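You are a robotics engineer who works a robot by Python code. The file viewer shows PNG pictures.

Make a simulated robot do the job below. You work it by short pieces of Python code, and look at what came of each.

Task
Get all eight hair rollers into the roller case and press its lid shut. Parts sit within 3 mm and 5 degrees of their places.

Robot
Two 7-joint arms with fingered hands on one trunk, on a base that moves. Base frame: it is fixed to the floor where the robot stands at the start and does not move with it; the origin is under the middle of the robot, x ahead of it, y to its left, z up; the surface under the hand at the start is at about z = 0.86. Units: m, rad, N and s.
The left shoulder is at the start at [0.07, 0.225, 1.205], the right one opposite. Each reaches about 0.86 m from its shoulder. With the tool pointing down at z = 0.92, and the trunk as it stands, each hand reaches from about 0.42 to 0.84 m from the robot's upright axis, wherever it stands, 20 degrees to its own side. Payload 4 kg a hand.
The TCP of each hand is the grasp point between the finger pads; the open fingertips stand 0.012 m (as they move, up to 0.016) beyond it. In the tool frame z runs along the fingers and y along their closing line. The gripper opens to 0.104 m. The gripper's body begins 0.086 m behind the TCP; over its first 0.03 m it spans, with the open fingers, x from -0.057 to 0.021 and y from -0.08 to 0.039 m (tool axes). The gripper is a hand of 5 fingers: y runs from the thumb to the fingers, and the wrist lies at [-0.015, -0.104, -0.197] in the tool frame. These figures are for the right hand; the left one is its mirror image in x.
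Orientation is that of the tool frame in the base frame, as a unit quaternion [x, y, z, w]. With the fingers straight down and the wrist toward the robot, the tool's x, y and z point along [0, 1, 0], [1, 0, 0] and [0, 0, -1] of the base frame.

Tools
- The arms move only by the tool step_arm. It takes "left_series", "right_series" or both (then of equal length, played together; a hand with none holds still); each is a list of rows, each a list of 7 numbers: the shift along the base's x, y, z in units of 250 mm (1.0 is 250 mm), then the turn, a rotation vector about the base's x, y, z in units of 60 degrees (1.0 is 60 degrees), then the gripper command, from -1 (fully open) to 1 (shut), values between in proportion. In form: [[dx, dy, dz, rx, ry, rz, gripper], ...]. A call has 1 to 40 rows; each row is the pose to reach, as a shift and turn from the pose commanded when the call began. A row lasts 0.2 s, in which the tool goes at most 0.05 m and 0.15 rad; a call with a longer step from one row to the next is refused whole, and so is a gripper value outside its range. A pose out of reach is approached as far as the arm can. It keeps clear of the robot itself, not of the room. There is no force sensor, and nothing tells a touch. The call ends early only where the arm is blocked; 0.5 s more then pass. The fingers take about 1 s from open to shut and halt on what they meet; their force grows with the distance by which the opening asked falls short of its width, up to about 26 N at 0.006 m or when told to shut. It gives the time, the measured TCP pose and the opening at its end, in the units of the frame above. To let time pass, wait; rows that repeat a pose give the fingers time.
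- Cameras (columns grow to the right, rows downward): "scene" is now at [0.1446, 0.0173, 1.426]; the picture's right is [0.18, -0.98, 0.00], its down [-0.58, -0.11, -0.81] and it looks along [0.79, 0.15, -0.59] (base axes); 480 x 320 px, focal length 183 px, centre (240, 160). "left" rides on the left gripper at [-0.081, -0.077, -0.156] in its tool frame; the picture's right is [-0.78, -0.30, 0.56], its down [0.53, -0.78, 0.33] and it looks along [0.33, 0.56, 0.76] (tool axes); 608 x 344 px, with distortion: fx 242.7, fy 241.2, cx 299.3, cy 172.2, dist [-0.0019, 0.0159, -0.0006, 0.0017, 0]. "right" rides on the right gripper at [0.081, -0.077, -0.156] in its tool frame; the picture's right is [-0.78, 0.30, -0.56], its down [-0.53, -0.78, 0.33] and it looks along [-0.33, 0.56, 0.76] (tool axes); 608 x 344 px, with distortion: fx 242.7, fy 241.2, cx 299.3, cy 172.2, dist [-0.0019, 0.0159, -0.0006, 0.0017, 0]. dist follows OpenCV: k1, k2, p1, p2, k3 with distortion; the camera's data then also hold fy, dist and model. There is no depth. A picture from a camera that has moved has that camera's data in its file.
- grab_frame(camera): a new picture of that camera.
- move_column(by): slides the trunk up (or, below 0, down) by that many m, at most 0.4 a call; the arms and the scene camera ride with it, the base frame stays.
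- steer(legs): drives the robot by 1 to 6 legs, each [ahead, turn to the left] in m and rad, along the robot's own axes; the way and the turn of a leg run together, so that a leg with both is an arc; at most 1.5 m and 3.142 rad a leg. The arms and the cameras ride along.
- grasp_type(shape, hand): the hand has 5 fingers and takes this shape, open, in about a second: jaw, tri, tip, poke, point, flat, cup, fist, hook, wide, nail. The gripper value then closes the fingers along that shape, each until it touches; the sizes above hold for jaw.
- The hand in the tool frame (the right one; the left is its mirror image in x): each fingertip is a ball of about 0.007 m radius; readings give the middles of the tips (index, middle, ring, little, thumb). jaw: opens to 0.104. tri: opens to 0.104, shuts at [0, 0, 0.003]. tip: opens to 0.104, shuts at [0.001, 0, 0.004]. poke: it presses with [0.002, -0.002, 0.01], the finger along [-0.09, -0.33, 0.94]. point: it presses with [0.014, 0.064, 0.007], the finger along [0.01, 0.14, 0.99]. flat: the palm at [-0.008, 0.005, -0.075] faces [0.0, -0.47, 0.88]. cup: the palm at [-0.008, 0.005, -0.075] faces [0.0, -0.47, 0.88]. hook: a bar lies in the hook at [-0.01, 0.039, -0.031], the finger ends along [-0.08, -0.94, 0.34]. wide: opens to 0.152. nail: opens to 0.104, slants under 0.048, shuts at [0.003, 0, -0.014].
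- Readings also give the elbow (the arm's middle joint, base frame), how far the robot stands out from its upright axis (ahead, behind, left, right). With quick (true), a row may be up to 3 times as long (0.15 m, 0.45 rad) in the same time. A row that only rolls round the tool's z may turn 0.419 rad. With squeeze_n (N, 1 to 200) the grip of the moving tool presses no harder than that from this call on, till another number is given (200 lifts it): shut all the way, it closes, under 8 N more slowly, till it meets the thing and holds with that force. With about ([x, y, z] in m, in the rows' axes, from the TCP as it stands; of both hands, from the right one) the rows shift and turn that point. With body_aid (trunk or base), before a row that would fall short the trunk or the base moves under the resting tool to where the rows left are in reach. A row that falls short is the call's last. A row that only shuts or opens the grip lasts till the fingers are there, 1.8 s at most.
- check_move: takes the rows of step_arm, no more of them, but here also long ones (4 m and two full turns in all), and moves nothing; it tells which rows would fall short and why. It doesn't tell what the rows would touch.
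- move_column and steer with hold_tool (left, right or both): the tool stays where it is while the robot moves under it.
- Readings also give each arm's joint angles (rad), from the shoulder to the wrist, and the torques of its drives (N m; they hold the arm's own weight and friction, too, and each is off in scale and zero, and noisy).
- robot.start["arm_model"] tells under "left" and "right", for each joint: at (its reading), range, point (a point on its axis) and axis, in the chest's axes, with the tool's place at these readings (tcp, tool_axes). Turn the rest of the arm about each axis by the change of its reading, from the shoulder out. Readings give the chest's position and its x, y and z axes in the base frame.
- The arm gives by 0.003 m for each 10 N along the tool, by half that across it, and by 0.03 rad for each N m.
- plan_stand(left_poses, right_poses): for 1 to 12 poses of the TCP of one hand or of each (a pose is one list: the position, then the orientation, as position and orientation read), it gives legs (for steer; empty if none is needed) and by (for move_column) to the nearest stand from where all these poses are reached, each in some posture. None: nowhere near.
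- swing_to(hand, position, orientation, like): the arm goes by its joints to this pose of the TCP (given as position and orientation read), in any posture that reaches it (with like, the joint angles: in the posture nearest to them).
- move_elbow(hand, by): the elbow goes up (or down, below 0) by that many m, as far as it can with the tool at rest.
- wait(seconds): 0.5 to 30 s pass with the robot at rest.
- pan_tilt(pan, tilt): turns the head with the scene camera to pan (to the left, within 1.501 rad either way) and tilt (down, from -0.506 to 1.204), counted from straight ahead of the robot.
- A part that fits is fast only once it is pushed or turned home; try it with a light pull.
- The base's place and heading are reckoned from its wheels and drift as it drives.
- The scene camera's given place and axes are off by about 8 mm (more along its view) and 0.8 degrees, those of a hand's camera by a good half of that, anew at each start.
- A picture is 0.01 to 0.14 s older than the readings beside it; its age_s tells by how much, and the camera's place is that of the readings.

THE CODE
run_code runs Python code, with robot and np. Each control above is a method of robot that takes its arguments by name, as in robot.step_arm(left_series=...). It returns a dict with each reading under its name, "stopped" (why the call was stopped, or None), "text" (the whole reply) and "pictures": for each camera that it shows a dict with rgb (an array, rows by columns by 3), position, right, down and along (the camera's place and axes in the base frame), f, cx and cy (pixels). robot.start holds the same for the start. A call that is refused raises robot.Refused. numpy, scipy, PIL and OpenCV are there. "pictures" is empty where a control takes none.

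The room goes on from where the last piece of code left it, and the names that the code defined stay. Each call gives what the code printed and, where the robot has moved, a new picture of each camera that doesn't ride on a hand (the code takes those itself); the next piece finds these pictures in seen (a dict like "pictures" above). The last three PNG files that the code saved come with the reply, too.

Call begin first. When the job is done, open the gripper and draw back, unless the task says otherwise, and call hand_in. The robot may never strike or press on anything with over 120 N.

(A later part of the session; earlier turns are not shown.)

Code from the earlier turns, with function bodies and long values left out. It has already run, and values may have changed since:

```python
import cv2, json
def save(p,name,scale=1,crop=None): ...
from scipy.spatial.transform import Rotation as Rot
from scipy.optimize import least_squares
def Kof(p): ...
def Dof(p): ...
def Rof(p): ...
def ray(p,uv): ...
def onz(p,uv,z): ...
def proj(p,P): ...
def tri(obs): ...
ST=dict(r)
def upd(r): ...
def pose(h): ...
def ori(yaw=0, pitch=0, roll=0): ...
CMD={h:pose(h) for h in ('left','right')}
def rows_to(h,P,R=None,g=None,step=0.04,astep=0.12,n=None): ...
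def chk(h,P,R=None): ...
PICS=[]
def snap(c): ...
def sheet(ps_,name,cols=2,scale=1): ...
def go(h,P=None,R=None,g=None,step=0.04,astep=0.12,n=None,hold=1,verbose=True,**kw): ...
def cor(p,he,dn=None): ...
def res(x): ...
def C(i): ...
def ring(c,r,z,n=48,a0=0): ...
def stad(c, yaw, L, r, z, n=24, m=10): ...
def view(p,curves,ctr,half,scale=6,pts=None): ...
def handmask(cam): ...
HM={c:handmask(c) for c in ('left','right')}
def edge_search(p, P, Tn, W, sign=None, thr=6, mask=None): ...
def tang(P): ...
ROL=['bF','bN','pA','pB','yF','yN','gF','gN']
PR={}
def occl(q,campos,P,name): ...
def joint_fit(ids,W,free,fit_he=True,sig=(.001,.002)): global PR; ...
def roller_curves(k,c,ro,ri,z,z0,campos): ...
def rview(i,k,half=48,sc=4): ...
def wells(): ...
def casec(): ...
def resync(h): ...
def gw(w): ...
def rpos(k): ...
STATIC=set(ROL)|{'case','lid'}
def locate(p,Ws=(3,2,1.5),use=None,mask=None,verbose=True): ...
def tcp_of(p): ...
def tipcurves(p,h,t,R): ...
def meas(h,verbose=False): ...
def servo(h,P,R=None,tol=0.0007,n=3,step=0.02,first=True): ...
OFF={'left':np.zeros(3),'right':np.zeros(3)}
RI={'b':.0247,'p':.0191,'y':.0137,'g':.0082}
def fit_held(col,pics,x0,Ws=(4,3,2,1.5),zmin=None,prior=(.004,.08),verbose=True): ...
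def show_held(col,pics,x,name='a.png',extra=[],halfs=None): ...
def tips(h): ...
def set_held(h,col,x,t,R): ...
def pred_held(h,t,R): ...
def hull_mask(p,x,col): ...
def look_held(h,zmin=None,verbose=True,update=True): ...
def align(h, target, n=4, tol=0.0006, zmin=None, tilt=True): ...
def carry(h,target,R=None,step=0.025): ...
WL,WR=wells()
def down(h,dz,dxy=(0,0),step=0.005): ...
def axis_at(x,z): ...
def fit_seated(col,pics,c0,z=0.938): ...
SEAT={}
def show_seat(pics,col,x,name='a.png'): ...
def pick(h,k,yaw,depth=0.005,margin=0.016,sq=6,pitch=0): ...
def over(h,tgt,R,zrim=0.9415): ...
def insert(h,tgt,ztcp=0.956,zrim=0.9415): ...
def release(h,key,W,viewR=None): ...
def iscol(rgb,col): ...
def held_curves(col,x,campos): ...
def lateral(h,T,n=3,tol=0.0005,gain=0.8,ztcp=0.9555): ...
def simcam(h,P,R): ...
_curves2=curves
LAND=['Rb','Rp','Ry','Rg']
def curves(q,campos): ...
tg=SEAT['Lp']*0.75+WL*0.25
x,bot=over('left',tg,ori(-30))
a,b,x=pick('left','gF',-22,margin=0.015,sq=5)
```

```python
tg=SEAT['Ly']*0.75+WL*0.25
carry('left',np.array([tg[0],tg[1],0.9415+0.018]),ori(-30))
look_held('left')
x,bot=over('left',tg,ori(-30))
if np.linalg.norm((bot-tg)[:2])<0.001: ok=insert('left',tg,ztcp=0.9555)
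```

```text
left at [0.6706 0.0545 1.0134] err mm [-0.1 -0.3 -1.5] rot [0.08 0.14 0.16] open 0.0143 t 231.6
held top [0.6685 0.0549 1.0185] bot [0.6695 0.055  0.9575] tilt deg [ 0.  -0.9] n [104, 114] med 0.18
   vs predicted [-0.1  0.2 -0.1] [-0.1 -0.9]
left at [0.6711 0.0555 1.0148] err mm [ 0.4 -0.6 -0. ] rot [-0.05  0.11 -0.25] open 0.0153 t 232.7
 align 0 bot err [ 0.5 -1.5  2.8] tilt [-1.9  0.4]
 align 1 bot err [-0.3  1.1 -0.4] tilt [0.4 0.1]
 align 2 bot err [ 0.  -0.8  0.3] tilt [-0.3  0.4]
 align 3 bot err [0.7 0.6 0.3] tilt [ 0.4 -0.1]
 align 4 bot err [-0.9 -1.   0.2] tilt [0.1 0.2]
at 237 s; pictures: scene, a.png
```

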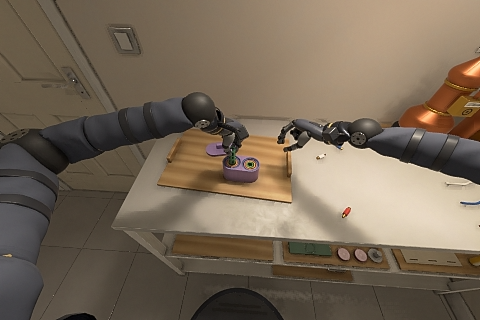

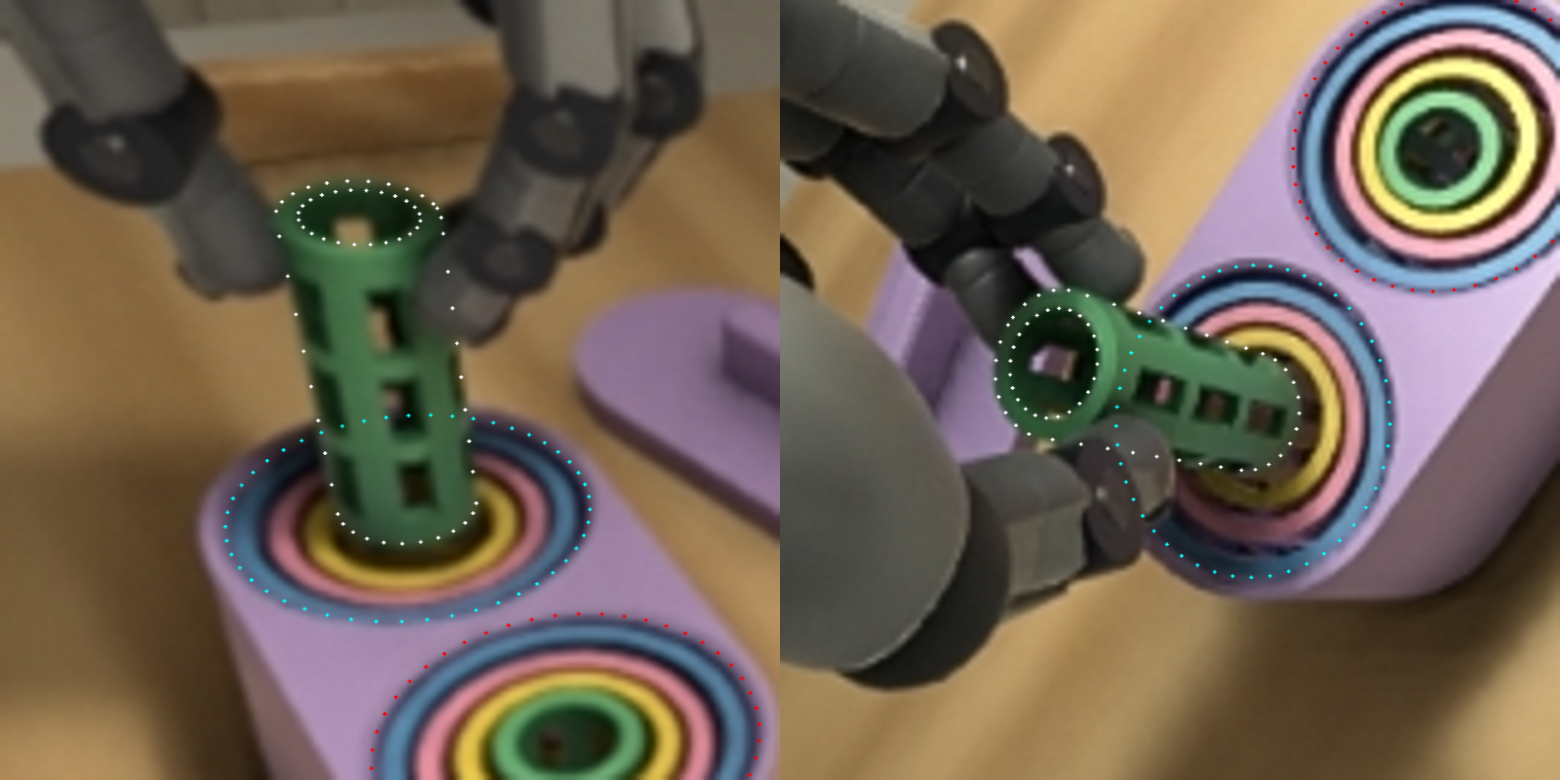

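```python
down('left',0.0,(0.0004,0.0005))
ok=insert('left',tg,ztcp=0.9555)
```

```text
insert tcp z 0.9899 off [0.3 0.1] tilt [ 0.3 -0.3] slip [0.1 0.1 0.1] open 0.0153
 insert tcp z 0.9708 off [-0.1 -0.1] tilt [ 1.1 -2.1] slip [-0.1 -0.  -0. ] open 0.0153
 insert tcp z 0.956 off [0.1 0.3] tilt [ 1.2 -3.1] slip [-0.  -0.1 -0.1] open 0.0153
at 241 s; pictures: scene, b.png
```

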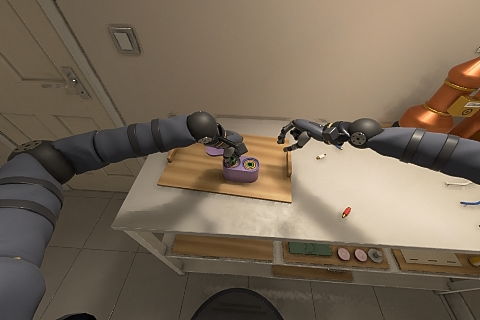

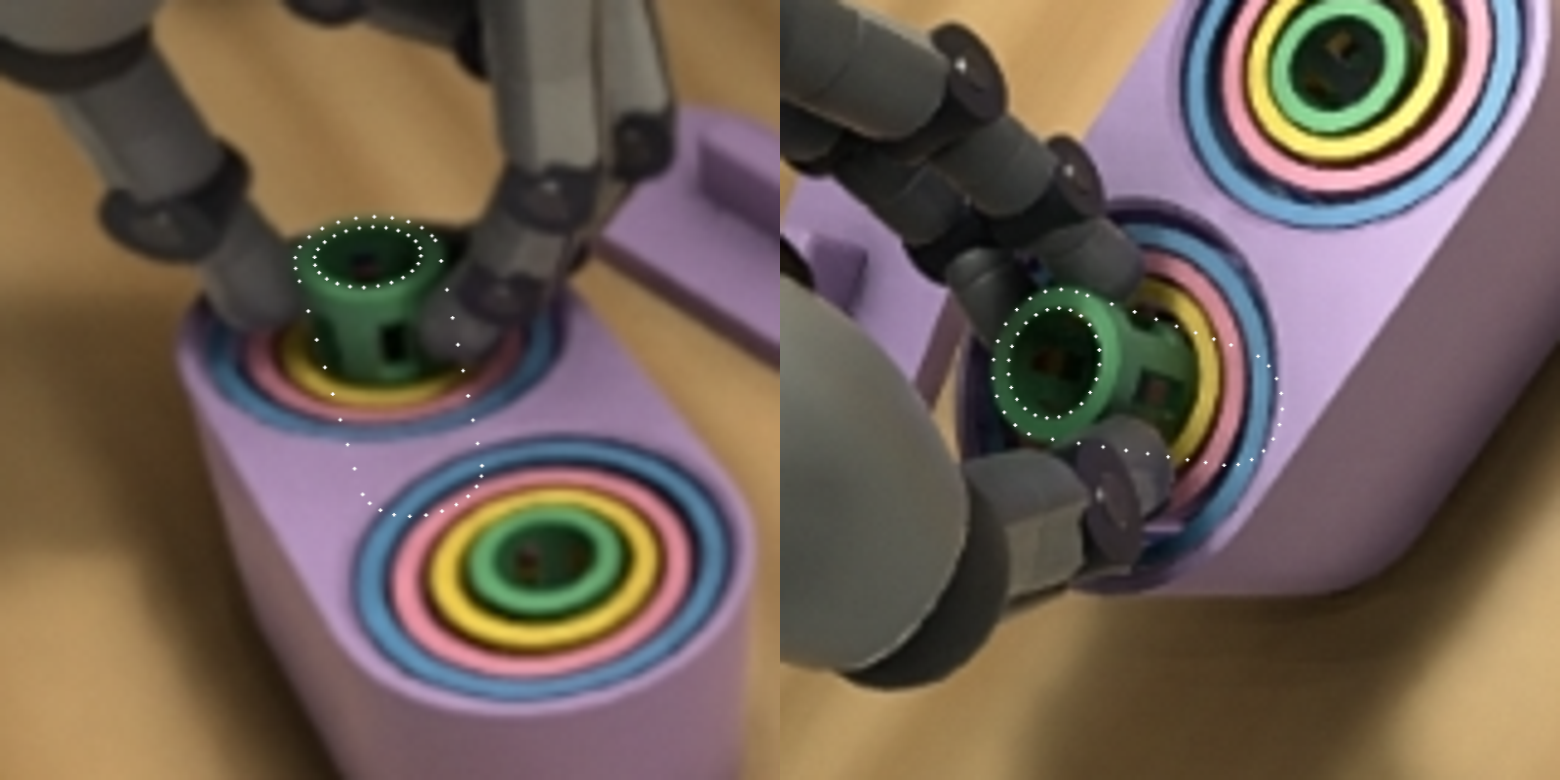

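```python
u=(WL-SEAT['Ly'])*[1,1,0]; u/=np.linalg.norm(u)
a,b,x=lateral('left',WL+u*0.0013,n=2,tol=0.0006,gain=0.7)
a,b,x=lateral('left',WL+np.array([0.0003,0,0]),n=1,tol=0.0006,gain=0.7)
a,b=release('left','Lg',WL)
for c_ in 'ypb': SEAT['L'+c_]=fit_seated(c_,[a,b],WL,z=.9393)
for c_ in 'gypb': fit_seated(c_,[a,b],WR,z=.9393)
```

```text
lateral [-1.9 -1.3] tilt [ 1.3 -3.4] z 0.956
 lateral [-0.8 -0.4] tilt [ 1.3 -3.1] z 0.9564
 lateral [ 0.3 -0.2] tilt [ 1.3 -3.4] z 0.956
 lateral [0.8 0.6] tilt [ 1.3 -3.1] z 0.956
 lateral [0.8 0.6] tilt [ 1.2 -3. ] z 0.9559
tips [[-0.0094, 0.0242, 0.0039], [0.0091, 0.0246, 0.0034], [0.0, -0.0258, 0.0026]] open 0.0333
locate right 234 n 197 med 0.17 dn [ 0.8  0.4 -0.2 -2.6 -2.7 -0.1]
locate left 235 n 207 med 0.11 dn [-0.   0.9  0.2  3.2  0.9  0.3]
seated g [0.669  0.0567 0.939 ] off mm [-0.8 -0.4] n [48, 44, 48, 48] med 0.23
seated y [0.6686 0.0563 0.9392] off mm [-1.2 -0.8] n [48, 48, 48, 48] med 0.11
seated p [0.6689 0.0571 0.9391] off mm [-0.9  0. ] n [47, 46, 17, 19] med 0.15
seated b [0.6689 0.0579 0.9394] off mm [-0.8  0.8] n [41, 31, 48, 48] med 0.16
seated g [ 0.6644 -0.0061  0.9391] off mm [-0.3  1.6] n [48, 40, 48, 48] med 0.18
seated y [ 0.6638 -0.0073  0.9392] off mm [-0.9  0.3] n [48, 48, 48, 48] med 0.16
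seated p [ 0.6635 -0.008   0.9395] off mm [-1.2 -0.3] n [48, 48, 16, 9] med 0.18
seated b [ 0.6644 -0.0071  0.9394] off mm [-0.3  0.5] n [48, 48, 48, 48] med 0.13
at 247 s; pictures: scene, c.png
```

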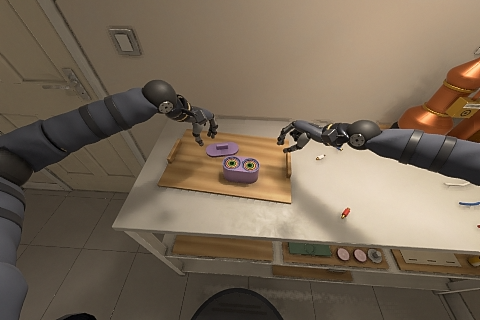

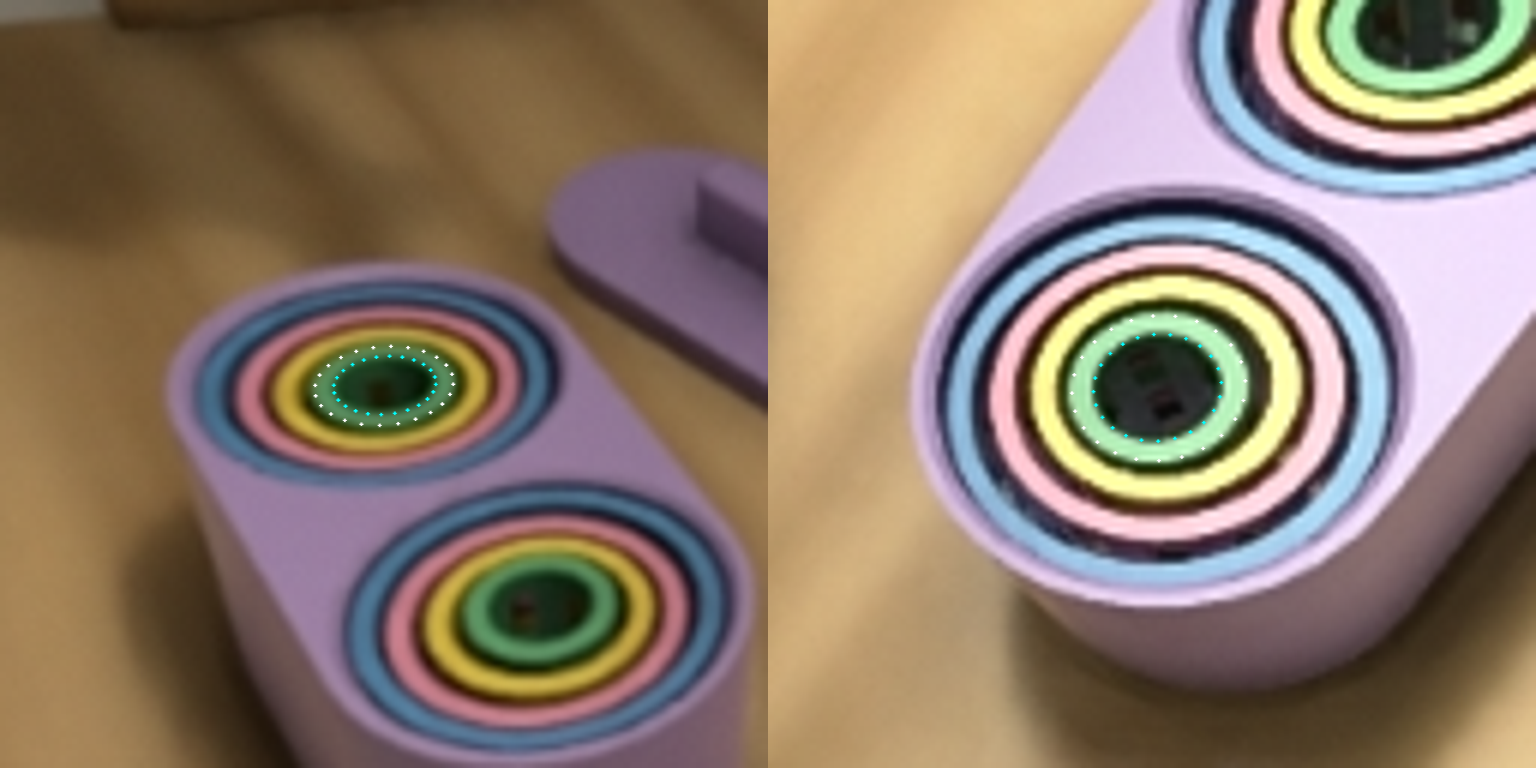

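```python
def boxpts(c,yaw,L,Wd,z0,z1,n=8):
    R2=Rot.from_euler('z',yaw); s=np.linspace(-1,1,n); P=[]
    for z in (z0,z1):
        for a_ in s: P+=[[Wd/2,a_*L/2,z],[-Wd/2,a_*L/2,z]]
        for a_ in s[::3]: P+=[[a_*Wd/2,L/2,z],[a_*Wd/2,-L/2,z]]
    return R2.apply(np.array(P))+[c[0],c[1],0]
lc=np.array([PR['lx'],PR['ly'],PR['lz']])
ims=[]
for i in (22,12,26,234,23,11):
    ims.append(view(C(i),[boxpts(lc,PR['lyaw'],0.05,0.012,lc[2],lc[2]+0.018),stad(lc,PR['lyaw'],PR['lL'],PR['lr'],lc[2]),stad(lc,PR['lyaw'],PR['lL'],PR['lr'],0.875)],lc,52,5))
sheet(ims,'a.png',3)
```

```text
at 247 s; pictures: a.png
```

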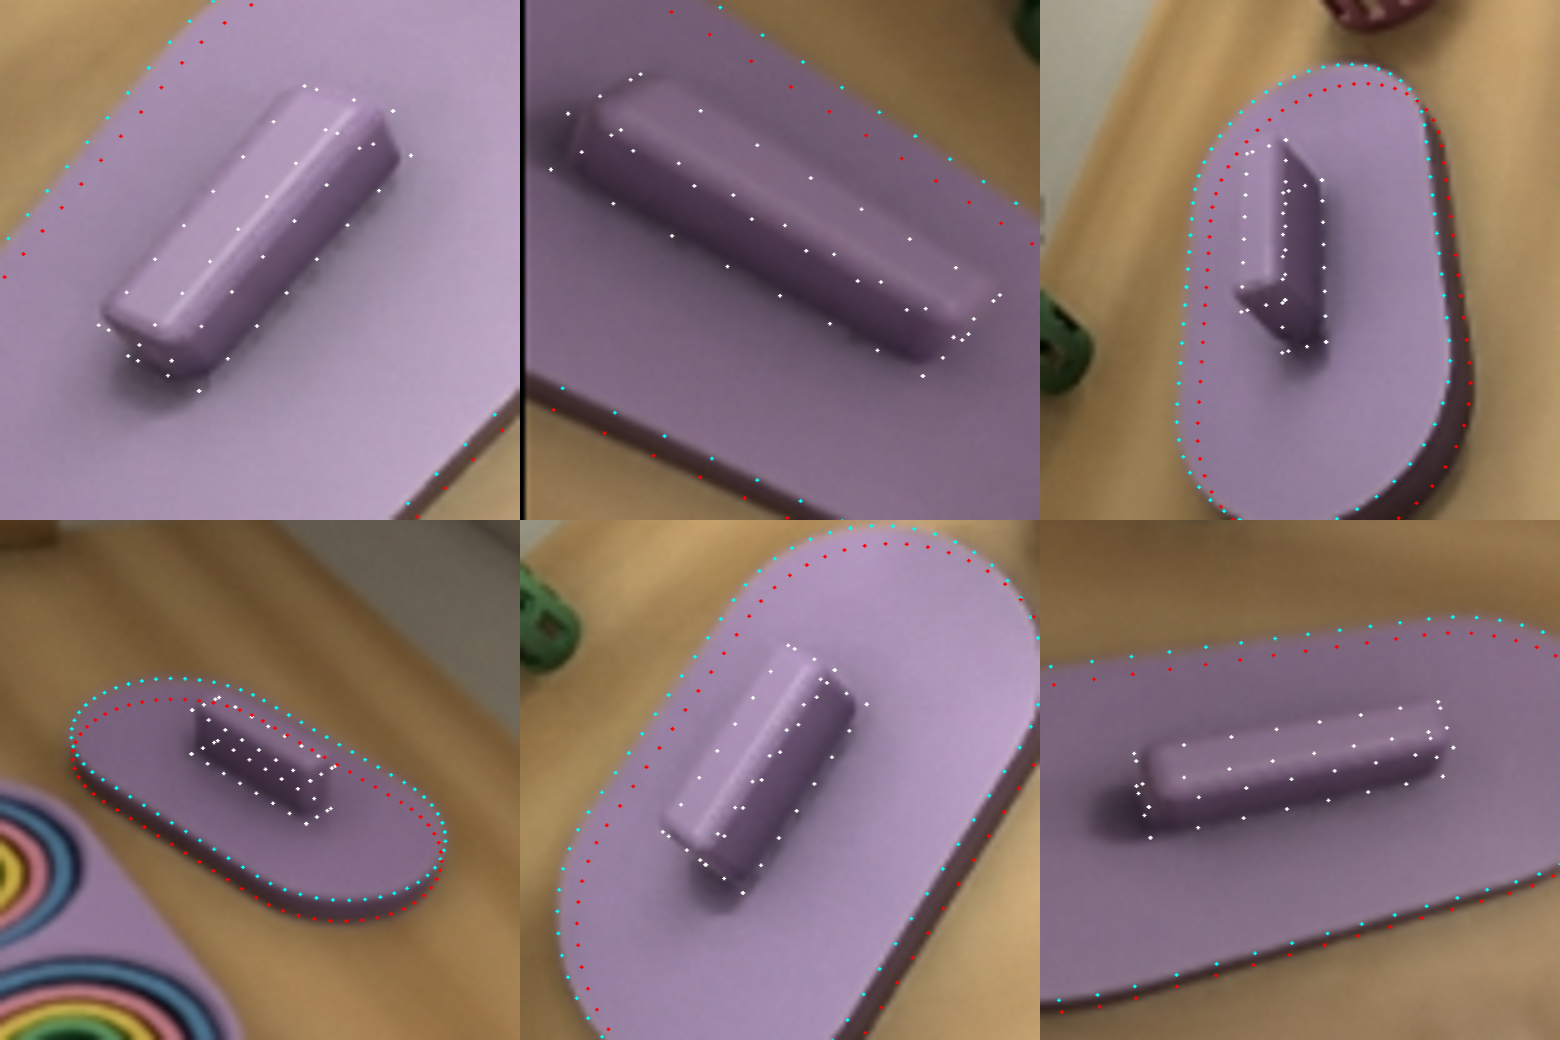

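```python
LAND=['Rb','Rp','Ry','Rg','Lb','Lp','Ly','Lg']
r=go('left',(0.72,0.34,1.02),ori(-65,32,0),g=0.8,hold=2); print(ST['left_joint angles'])
Rl=ori(np.degrees(PR['lyaw']))
r=go('right',(0.72,-0.09,1.03),ori(20,5,8),g=gw(0.032))
chk('right',lc+[0,0,0.1],Rl)
r=go('right',lc+[0,0,0.11],Rl,hold=2); print(ST['right_joint angles'])
G=lc+[0,0,0.0155]
servo('right',G+[0,0,0.03],Rl,tol=0.001)
b=servo('right',G,Rl,step=0.008,tol=0.0006)
a=snap('left'); locate(a)
t,R=tcp_of(b)
sheet([view(C(x),[],t,h_,int(800/2/h_)) for x,h_ in ((a,50),(b,100))],'a.png',2)
```

```text
left at [0.7198 0.3405 1.0208] err mm [-0.2  0.5  0.8] rot [ 0.17 -0.15 -0.08] open 0.0099 t 249.5
[0.97, 1.052, -0.88, 1.168, 2.409, -1.169, -1.379]
right at [ 0.721  -0.0897  1.0299] err mm [ 1.   0.3 -0.1] rot [-0.04 -0.12 -0.1 ] open 0.0302 t 250.8
every row is in reach
right fingertips at the last pose, as now bent (base frame): [[0.813, 0.125, 0.981], [0.817, 0.107, 0.981], [0.791, 0.085, 1.04], [0.793, 0.074, 1.047], [0.769, 0.106, 0.982]]
right at [0.7933 0.1099 0.9956] err mm [ 0.6 -0.1  1.5] rot [-0.09  0.07  0.02] open 0.0302 t 253.5
[1.646, -0.075, -1.822, 0.972, -1.902, 0.993, -2.136]
 servo 0 cam err [-1.4 -0.8  1.2] read err [-1.2 -1.   0.2] rot [ 0.05 -0.05  0.18]
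 servo 1 cam err [ 0.7 -0.6 -0.5] read err [ 1.4  0.  -2. ] rot [0.07 0.12 0.13]
 servo 0 cam err [-0.7  0.9 -0.5] read err [ 0.1  0.2 -0.7] rot [0.04 0.11 0.12]
 servo 1 cam err [-0.4 -0.3  0.1] read err [-0.7 -1.  -0. ] rot [0.01 0.05 0.1 ]
locate left 240 n 201 med 0.18 dn [-0.7  0.2  2.7  0.3  1.7 -0.6]
at 258 s; pictures: scene, a.png
```

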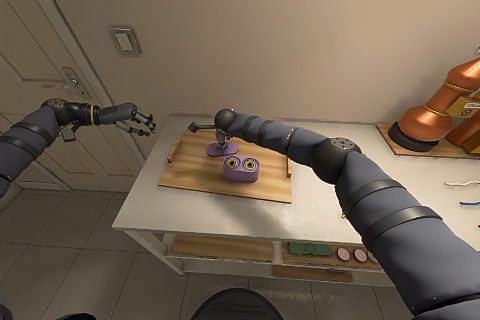

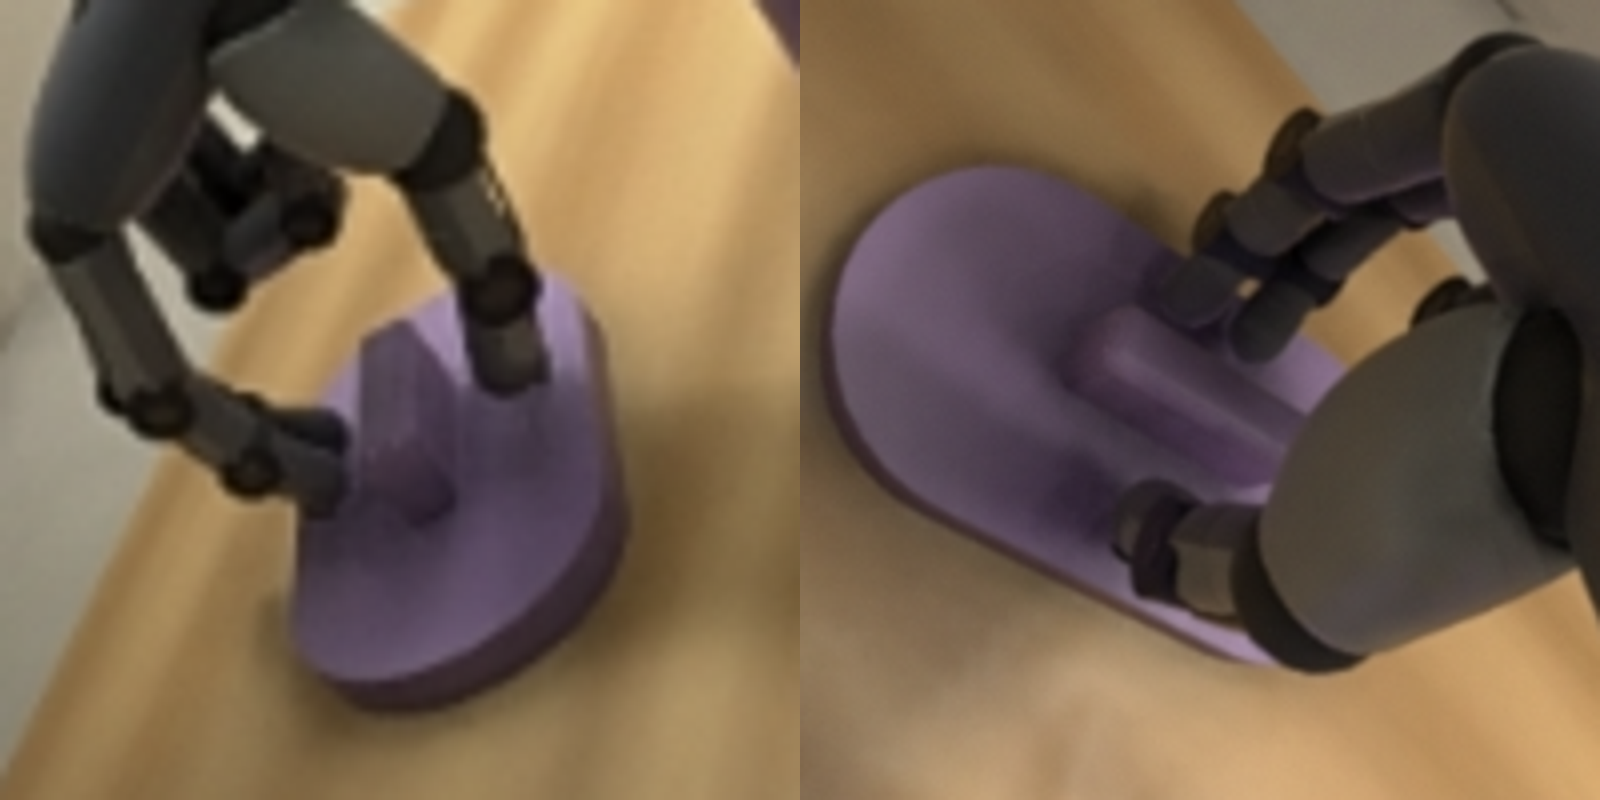

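```python
HL=0.0095
def lid_curves(x,campos,hl=None,rr=None):
    hl=HL if hl is None else hl; rr=PR['lr'] if rr is None else rr
    c=x[:3]; Rr=Rot.from_rotvec([x[3],x[4],0])*Rot.from_euler('z',x[5]); cp=Rr.inv().apply(campos-c)
    P=stad(np.zeros(2),0,PR['lL'],rr,0,n=30,m=16); T=tang(P); N=np.c_[T[:,1],-T[:,0],T[:,2]]; far=((cp-P)*N).sum(1)<0
    out=[('far',P,T,N,None,far),('near',P,T,N,(-.58,-.58,-.58),~far),('bot',P-[0,0,hl],T,N,None,~far)]
    return [(nm,Rr.apply(P_)+c,Rr.apply(T_),Rr.apply(N_),sg,v) for nm,P_,T_,N_,sg,v in out]
def ispurple(rgb):
    r,g,b=[rgb[...,i].astype(float)+2 for i in range(3)]; return (r>g*1.1)&(b>g*1.0)
def fit_lid(pics,x0,Ws=(4,2.5,1.5,1.2),prior=(.003,.04),verbose=True,fit_h=False,usebot=True):
    x=np.r_[x0,HL]; xi=x.copy(); cams=[C(p) for p in pics]
    for W in Ws:
        obs=[]
        for pc in cams:
            U=[];Nn=[];OK=[]
            for nm,P,T,N,sg,vis in lid_curves(x[:6],pc['position'],x[6]):
                u,n,ok=edge_search(pc,(P,T),N,W if nm!='bot' else min(W,2),sg,thr=3.5); ok&=vis
                px=lambda d:(lambda ii:pc['rgb'][ii[:,1],ii[:,0]])(np.clip(np.nan_to_num(u+n*d).round().astype(int),0,[607,343]))
                ok&=ispurple(px(-2))
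                if nm=='far': ok&=(px(2.5).astype(float).sum(1)>200)
                if nm=='bot' and not usebot: ok&=False
                U.append(u);Nn.append(n);OK.append(ok)
            ok=np.concatenate(OK); obs.append((np.concatenate(U)[ok],np.concatenate(Nn)[ok],ok))
        def f(x):
            o=[((proj(pc,np.concatenate([c[1] for c in lid_curves(x[:6],pc['position'],x[6])])[ok])-u)*n).sum(1)/(0.25*W) for pc,(u,n,ok) in zip(cams,obs)]
            return np.r_[np.concatenate(o),(x[:3]-xi[:3])/prior[0],(x[3:6]-xi[3:6])/prior[1],(x[6]-HL)/(0.003 if fit_h else 1e-5)]
        s=least_squares(f,x,x_scale=[.001]*3+[.02]*3+[.001],loss='cauchy',max_nfev=25); x=s.x
    if verbose: print('lid',x[:3],'tilt/yaw deg',np.round(np.degrees(x[3:6]),2),'h',round(x[6],4),'n',[len(o[0]) for o in obs],'med',round(np.median(np.abs(s.fun[:-7]))*.25*W,2))
    return x[:6]
def show_lid(pics,x,name='a.png',extra=[],over=True):
    ims=[]
    for p in pics:
        pc=C(p); cs=lid_curves(x,pc['position']); ctr=x[:3]-[0,0,.01]; d=np.linalg.norm(ctr-pc['position']); h_=110 if d<0.23 else (78 if d<0.32 else 55)
        im=view(pc,([np.concatenate([c[1][c[5]][::2] for c in cs])] if over else [])+extra,ctr,h_,int(np.ceil(780/2/h_)))
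        ims.append(cv2.resize(im,(780,780),interpolation=cv2.INTER_AREA))
    sheet(ims,name,2)
def xR(x): return Rot.from_rotvec([x[3],x[4],0])*Rot.from_euler('z',x[5])
def Rx(R):
    z=R.apply([0,0,1.]); rv=np.cross([0,0,1.],z); rv*=np.arcsin(min(1,np.linalg.norm(rv)))/(np.linalg.norm(rv)+1e-12); return np.r_[rv[:2],(Rot.from_rotvec(rv).inv()*R).as_rotvec()[2]]
x_l=np.r_[lc,0,0,PR['lyaw']]
fit_lid([a,b],x_l,fit_h=True); fit_lid([PICS[i] for i in (26,234,23,22,12,11)],x_l,fit_h=True)
r=go('right',g=1.0,hold=2,squeeze_n=10); tips('right')
STATIC.discard('lid')
r=go('right',CMD['right'][0]+[0,0,0.012],step=0.004,hold=0)
r=go('right',CMD['right'][0]+[0,0,0.078],step=0.015,hold=2); tips('right')
a=snap('left');locate(a);b,t,R=meas('right',True)
xl=fit_lid([a,b],np.r_[t-[0,0,0.0155],0,0,PR['lyaw']],fit_h=True); show_lid([a,b],xl)
LH=dict(p=R.inv().apply(xl[:3]-t),R=R.inv()*xR(xl)); print(LH['p'])
```

```text
lid [0.7927 0.1098 0.884 ] tilt/yaw deg [-0.08 -0.09 12.59] h 0.0107 n [104, 73] med 0.12
lid [0.7927 0.1099 0.884 ] tilt/yaw deg [-0.03  0.07 12.76] h 0.0106 n [107, 126, 106, 87, 68, 104] med 0.08
right at [0.792  0.1091 0.8996] err mm [-1.1 -0.   0.4] rot [0.07 0.09 0.11] open 0.0094 t 259.4
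tips [[0.0079, 0.0108, 0.0043], [-0.0084, 0.0107, 0.0043], [-0.0005, -0.0151, 0.0028]] open 0.0094
right at [0.7933 0.1093 0.9104] err mm [ 0.2  0.2 -0.8] rot [-0.09  0.07  0.11] open 0.0094 t 260.5
right at [0.7931 0.1096 0.9902] err mm [-0.   0.5  1. ] rot [-0.02  0.16  0.02] open 0.0094 t 262.2
tips [[0.0096, 0.0102, 0.0039], [-0.0084, 0.0107, 0.0043], [-0.0005, -0.0151, 0.0028]] open 0.0094
locate left 241 n 151 med 0.23 dn [-0.9 -0.6  2.5  0.1  0.2 -0.5]
numpy/_core/fromnumeric.py:3860: RuntimeWarning: Mean of empty slice.
  return _methods._mean(a, axis=axis, dtype=dtype,
numpy/_core/_methods.py:144: RuntimeWarning: invalid value encountered in scalar divide
  ret = ret.dtype.type(ret / rcount)
locate right 242 n 0 med nan dn [0. 0. 0. 0. 0. 0.]
lid [0.7906 0.1098 0.9761] tilt/yaw deg [-0.56  0.84 14.17] h 0.0105 n [109, 87] med 0.15
[-0.0003 -0.0022  0.0148]
at 262 s; pictures: scene, a.png
```

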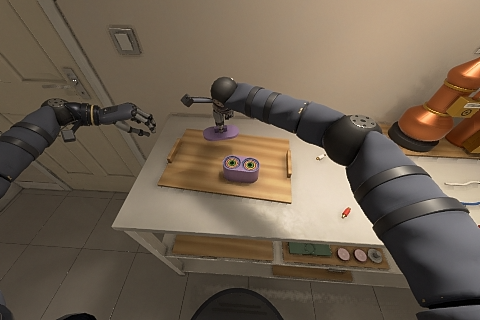

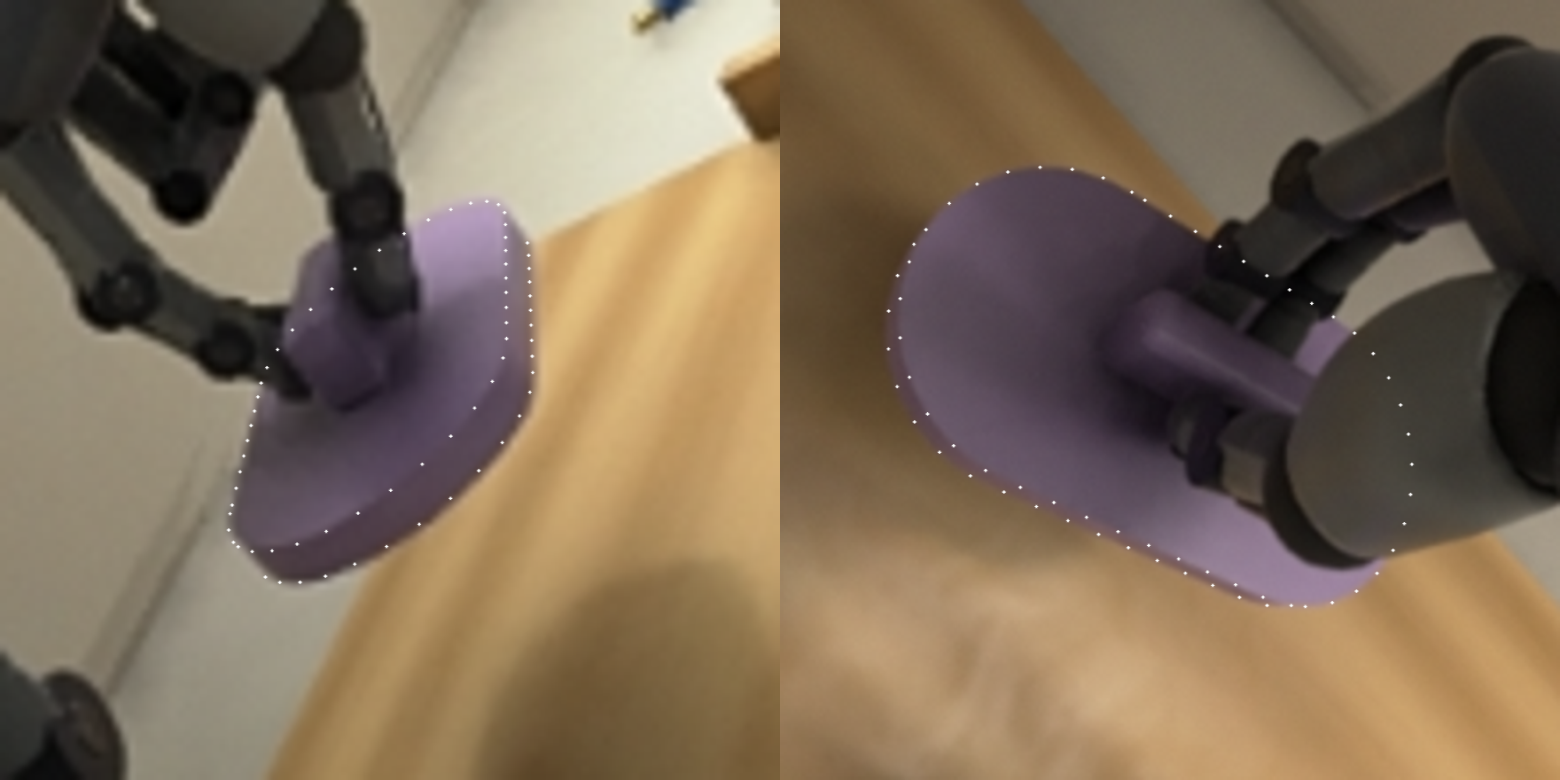

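```python
HL=0.0105; PR['z0']=0.8735
FL=onz(C(234),(50/2,227/2),0.8735); FR=onz(C(3),(279/1.3,376/1.3),0.8735); BR=onz(C(3),(389/1.3,184/1.3),0.8735); BL=onz(C(15),(386/1.3,170/1.3),0.8735); FL2=onz(C(15),(450/1.3,378/1.3),0.8735)
print(FL,FL2,FR,BR,BL)
tc=(FL2+FR+BR+BL)/4; d=(FL2-FR+BL-BR)/2
PR.update(tx=tc[0],ty=tc[1],tyaw=np.arctan2(-d[0],d[1]),tL=np.linalg.norm(d),tW=np.linalg.norm((BL-FL2+BR-FR)/2),tz=0.8735,cbr=PR['cr'],cbz=0.8735,csr=PR['cr'])
_curves3=curves
def curves(q,campos):
    out=_curves3(q,campos); Rz=Rot.from_euler('z',q['tyaw']); c=np.array([q['tx'],q['ty'],q['tz']]); L,Wd=q['tL']/2,q['tW']/2
    s=np.linspace(-.96,.96,40); z=np.zeros(40)
    # far and near long edges
    out.append(('tray',c+Rz.apply(np.c_[z+Wd,s*L,z]),Rz.apply(np.c_[z,z+1,z]),Rz.apply(np.c_[z+1,z,z]),(-0.6,0,0.8),np.ones(40,bool)))
    out.append(('tray',c+Rz.apply(np.c_[z-Wd,s*L,z]),Rz.apply(np.c_[z,z+1,z]),Rz.apply(np.c_[z-1,z,z]),(-.7,-.6,-.3),np.full(40,(campos-c)@Rz.apply([1,0,0])<-Wd-0.03)))
    out.append(('tray',c+Rz.apply(np.c_[z-Wd,s*L,z]),Rz.apply(np.c_[z,z+1,z]),Rz.apply(np.c_[z-1,z,z]),(-0.3,0.2,0.9),np.full(40,(campos-c)@Rz.apply([1,0,0])>-Wd)))
    s=np.r_[np.linspace(-.95,-.55,8),np.linspace(.55,.95,8)]; z=np.zeros(16)
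    for sg in (1,-1):
        out.append(('tray',c+Rz.apply(np.c_[s*Wd,z+sg*L,z]),Rz.apply(np.c_[z+1,z,z]),Rz.apply(np.c_[z,z+sg,z]),(-0.3,0.2,0.9),np.full(16,sg*((campos-c)@Rz.apply([0,1,0]))<L)))
    c=np.array([q['cx'],q['cy'],0]); P=stad(c,q['cyaw'],q['cL'],q['cbr'],q['cbz']); T=tang(P); N=np.c_[T[:,1],-T[:,0],T[:,2]]
    out.append(('cside',P,T,N,(0.1,0.6,-0.8),((campos-P)*N).sum(1)>0.02))
    ax=np.array([-np.sin(q['cyaw']),np.cos(q['cyaw']),0]); zs=np.linspace(0.88,0.925,12)
    for e in (1,-1):
        ce=c+e*ax*q['cL']/2; d=campos[:2]-ce[:2]; D=np.linalg.norm(d); a_=np.arctan2(d[1],d[0]); b_=np.arccos(min(q['csr']/D,1))
        for an in (a_+b_,a_-b_):
            n_=np.array([np.cos(an),np.sin(an),0]); P=np.tile(ce+n_*q['csr'],(12,1)); P[:,2]=zs
            out.append(('cside',P,np.tile([0,0,1.],(12,1)),np.tile(n_,(12,1)),(0.1,0.6,-0.8),np.full(12,e*(n_@ax)>0.02)))
    return out
_occl=occl
def occl(q,campos,P,name):
    bad=np.zeros(len(P),bool)
    if name=='cside': return bad
    cyl=[(k,np.array([q[k+'x'],q[k+'y']]),q['ro'+k[0]]+.002,q['z'+k[0]]+.002) for k in ROL if k in STATIC]
    ax=np.array([-np.sin(q['cyaw']),np.cos(q['cyaw'])])
    cyl+=[('case',np.array([q['cx'],q['cy']])+s_*ax*q['cL']/2,q['cr']+.002,q['cz']+.002) for s_ in (-1,0,1)]
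    for k,c,r,z in cyl:
        if k==name: continue
        for zz in np.linspace(q['z0'],z,10):
            t=(zz-campos[2])/(P[:,2]-campos[2]); X=campos[:2]+(P[:,:2]-campos[:2])*t[:,None]
            bad|=(t<1)&(np.linalg.norm(X-c,axis=1)<r)
    return bad
def fit_params(idl,free,use,Ws=(4,2.5,1.5)):
    for W in Ws:
        obs=[]
        for i in idl:
            pc=C(i);U=[];Nn=[];OK=[]
            for nm,P,T,N,sg,vis in curves(PR,pc['position']):
                if nm not in use: continue
                u,n,ok=edge_search(pc,(P,T),N,W,sg,thr=4,mask=HM[pc['cam']]); U.append(u);Nn.append(n);OK.append(ok&vis&~occl(PR,pc['position'],P,nm))
            ok=np.concatenate(OK); obs.append((pc,np.concatenate(U)[ok],np.concatenate(Nn)[ok],ok))
        def f(v):
            q=dict(PR); q.update(zip(free,v))
            return np.concatenate([((proj(pc,np.concatenate([c[1] for c in curves(q,pc['position']) if c[0] in use])[ok])-u)*n).sum(1) for pc,u,n,ok in obs if ok.any()])/(.25*W)
        s=least_squares(f,[PR[k] for k in free],x_scale=.001,loss='cauchy',max_nfev=8); PR.update(zip(free,s.x))
    print({k:round(float(PR[k]),4) for k in free},len(s.fun),np.median(np.abs(s.fun))*.25*W)
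idl=[3,4,5,6,8,9,10,14,15,16,17,18,19,20,24,26,53,54,139,140,199,200]
fit_params(idl,['tx','ty','tyaw','tL','tW','tz'],{'tray'})
fit_params(idl,['cbr','cbz','csr'],{'cside'},Ws=(2.5,1.5))
def show_all(p,use,sc=2):
    pc=C(p); im=cv2.resize(pc['rgb'],None,fx=sc,fy=sc,interpolation=cv2.INTER_CUBIC)
    for nm,P,T,N,sg,vis in curves(PR,pc['position']):
        if nm in use and vis.any():
            for a_ in (proj(pc,P[vis])+.5)*sc-.5:
                if np.all(np.abs(a_)<5000): cv2.circle(im,(int(a_[0]*16),int(a_[1]*16)),18,(0,255,255),-1,cv2.LINE_AA,4)
    return im
sheet([show_all(i,{'tray','cside'}) for i in (139,10)],'a.png',1)
```

```text
[0.6073 0.3163 0.8735] [0.6047 0.3213 0.8735] [ 0.5672 -0.1492  0.8735] [ 0.8722 -0.1786  0.8735] [0.9135 0.2938 0.8735]
{'tx': 0.7432, 'ty': 0.0726, 'tyaw': -0.0837, 'tL': 0.4792, 'tW': 0.3193, 'tz': 0.8723} 1062 0.17564128009801908
{'cbr': 0.0332, 'cbz': 0.8733, 'csr': 0.0327} 843 0.2926371801114743
at 262 s; pictures: a.png
```

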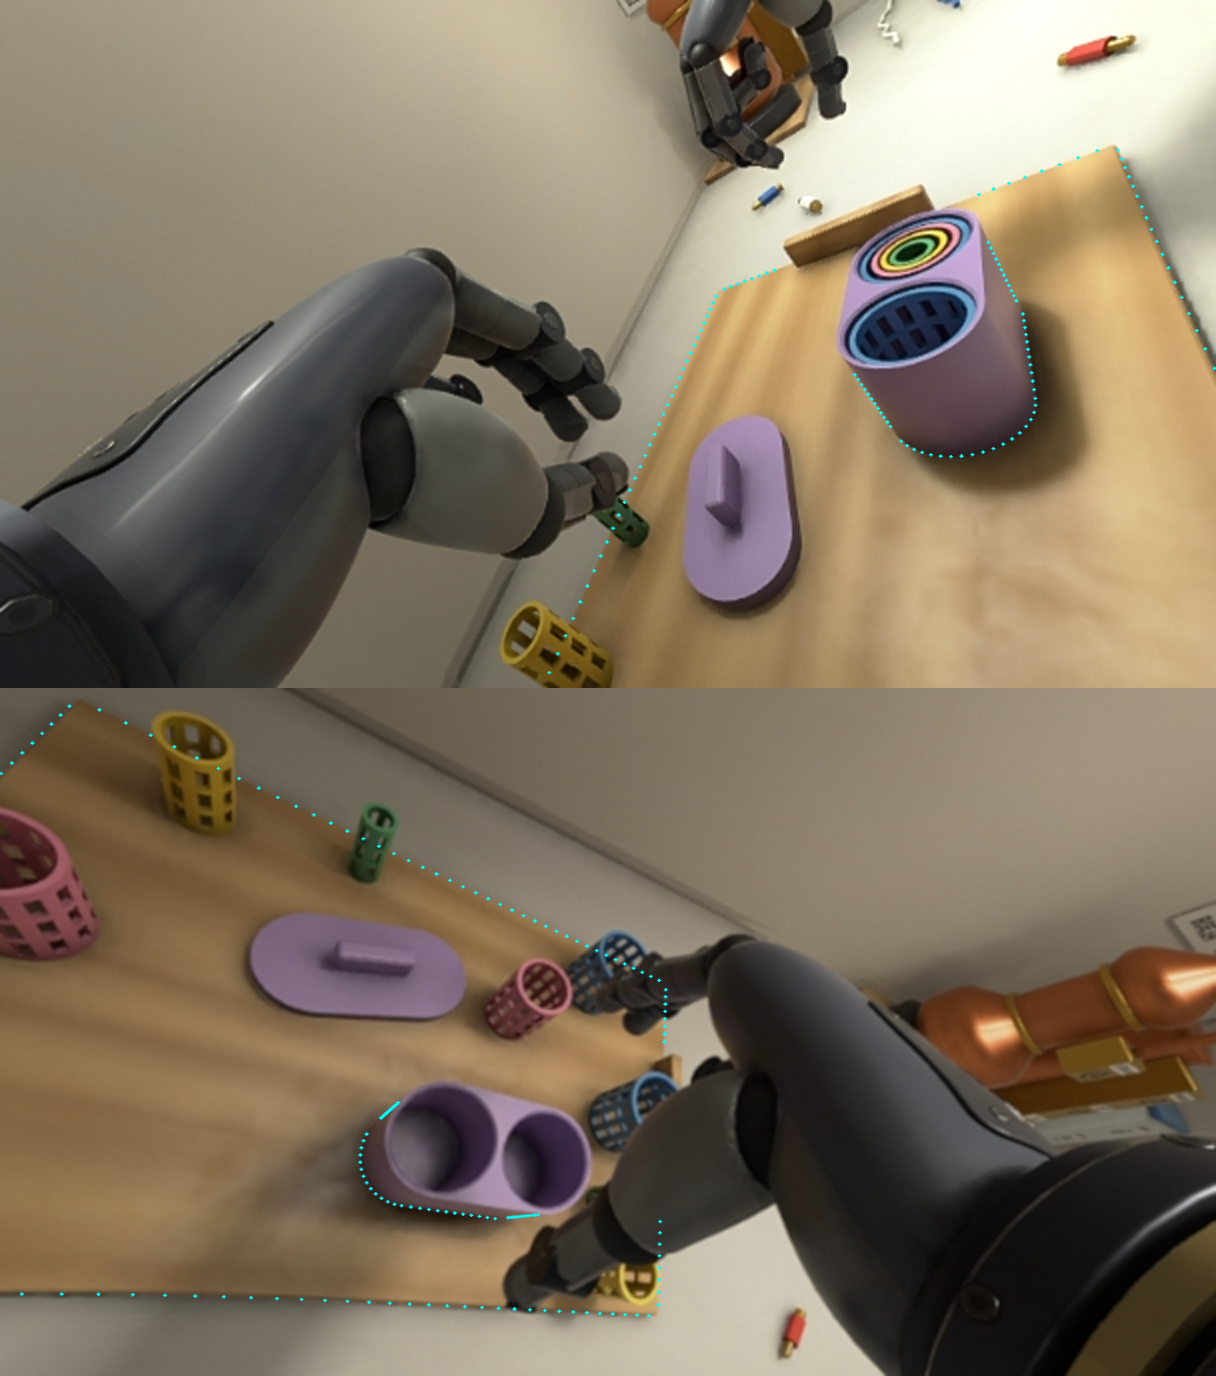

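```python
STATIC|={'tray','cside'}
CC=np.array([PR['cx'],PR['cy'],PR['cz']]); Rc=Rot.from_euler('z',PR['cyaw'])
def lid_pred(t,R): return np.r_[t+R.apply(LH['p']),Rx(R*LH['R'])]
def lid_mask(p,x,holder):
    pc=C(p); cs=lid_curves(x,pc['position']); m=np.zeros((344,608),np.uint8)
    cv2.fillConvexPoly(m,cv2.convexHull(proj(pc,np.r_[cs[0][1],cs[2][1]]).astype(np.int32)),1)
    if holder and p['cam']!='right': cv2.fillConvexPoly(m,cv2.convexHull(proj(pc,np.r_[ring(x[:3],.03,x[2],16),ring(x[:3],.06,x[2]+.08,16)]).astype(np.int32)),1)
    return cv2.dilate(m,np.ones((7,7),np.uint8))|HM[p['cam']]
def look_lid(verbose=True,update=True,x0=None,usebot=True,use=None):
    b=snap('right');a=snap('left'); t,R=tcp_of(b); xp=lid_pred(t,R) if x0 is None else x0
    for p in (a,b): locate(p,mask=lid_mask(p,xp,x0 is None),verbose=verbose,use=use)
    t,R=tcp_of(b); xp=lid_pred(t,R) if x0 is None else x0
    x=fit_lid([a,b],xp,Ws=(3,2,1.5,1.2),verbose=verbose,usebot=usebot)
    if x0 is None:
        OFF['right']=CMD['right'][0]-t
        if verbose: print('  vs pred',np.round((x-xp)[:3]*1000,1),np.round(np.degrees((x-xp)[3:]),2))
        if update: LH.update(p=R.inv().apply(x[:3]-t),R=R.inv()*xR(x))
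    print('  LID off mm',np.round((x[:3]-CC)*1000,1),'tilt',np.round(np.degrees(x[3:5]),2),'yaw err',round(np.degrees(x[5]-PR['cyaw']),2))
    return a,b,x
Rt=Rc*LH['R'].inv(); Pt=CC+[0,0,0.036]-Rt.apply(LH['p'])
r=go('right',Pt+OFF['right'],Rt,step=0.02,astep=0.06,hold=2); print(ST['right_joint angles'])
chk('left',(0.755,0.215,0.985),ori(-68,36,0))
r=go('left',(0.755,0.215,0.985),ori(-68,36,0),hold=2); print(ST['left_joint angles'],ST['left_elbow'])
a,b,xl=look_lid(); show_lid([a,b],xl); sheet([show_all(a,{'tray','cside'}),show_all(b,{'tray','cside'})],'b.png',1)
```

```text
right at [0.6692 0.023  0.9924] err mm [-0.9 -1.3  0.7] rot [ 0.19 -0.08  0.11] open 0.0091 t 264.5
[1.503, 0.264, -1.6, 1.747, -2.307, 1.548, -1.529]
every row is in reach
left fingertips at the last pose, as now bent (base frame): [[0.751, 0.2, 0.989], [0.768, 0.207, 0.989], [0.764, 0.259, 1.026], [0.772, 0.268, 1.031], [0.752, 0.223, 0.975]]
left at [0.7538 0.2164 0.9853] err mm [-1.2  1.4  0.3] rot [ 0.3  -0.15  0.13] open 0.0099 t 266.1
[0.956, 0.836, -0.935, 1.196, 2.36, -0.981, -1.379] [0.3847, 0.4631, 1.0954]
locate left 244 n 132 med 0.14 dn [-0.3 -3.1  0.2 -0.1 -1.3  0.6]
locate right 243 n 40 med 0.08 dn [ 0.1 -1.1 -0.2 -0.8  0.4 -0.3]
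lid [0.6686 0.0228 0.9764] tilt/yaw deg [ 1.14  1.4  -5.04] h 0.0105 n [69, 81] med 0.14
  vs pred [-0.1  0.3 -0.2] [ 1.04  1.51 -0.76]
  LID off mm [ 1.3 -1.9 34.9] tilt [1.14 1.4 ] yaw err -0.51
at 266 s; pictures: scene, a.png, b.png
```

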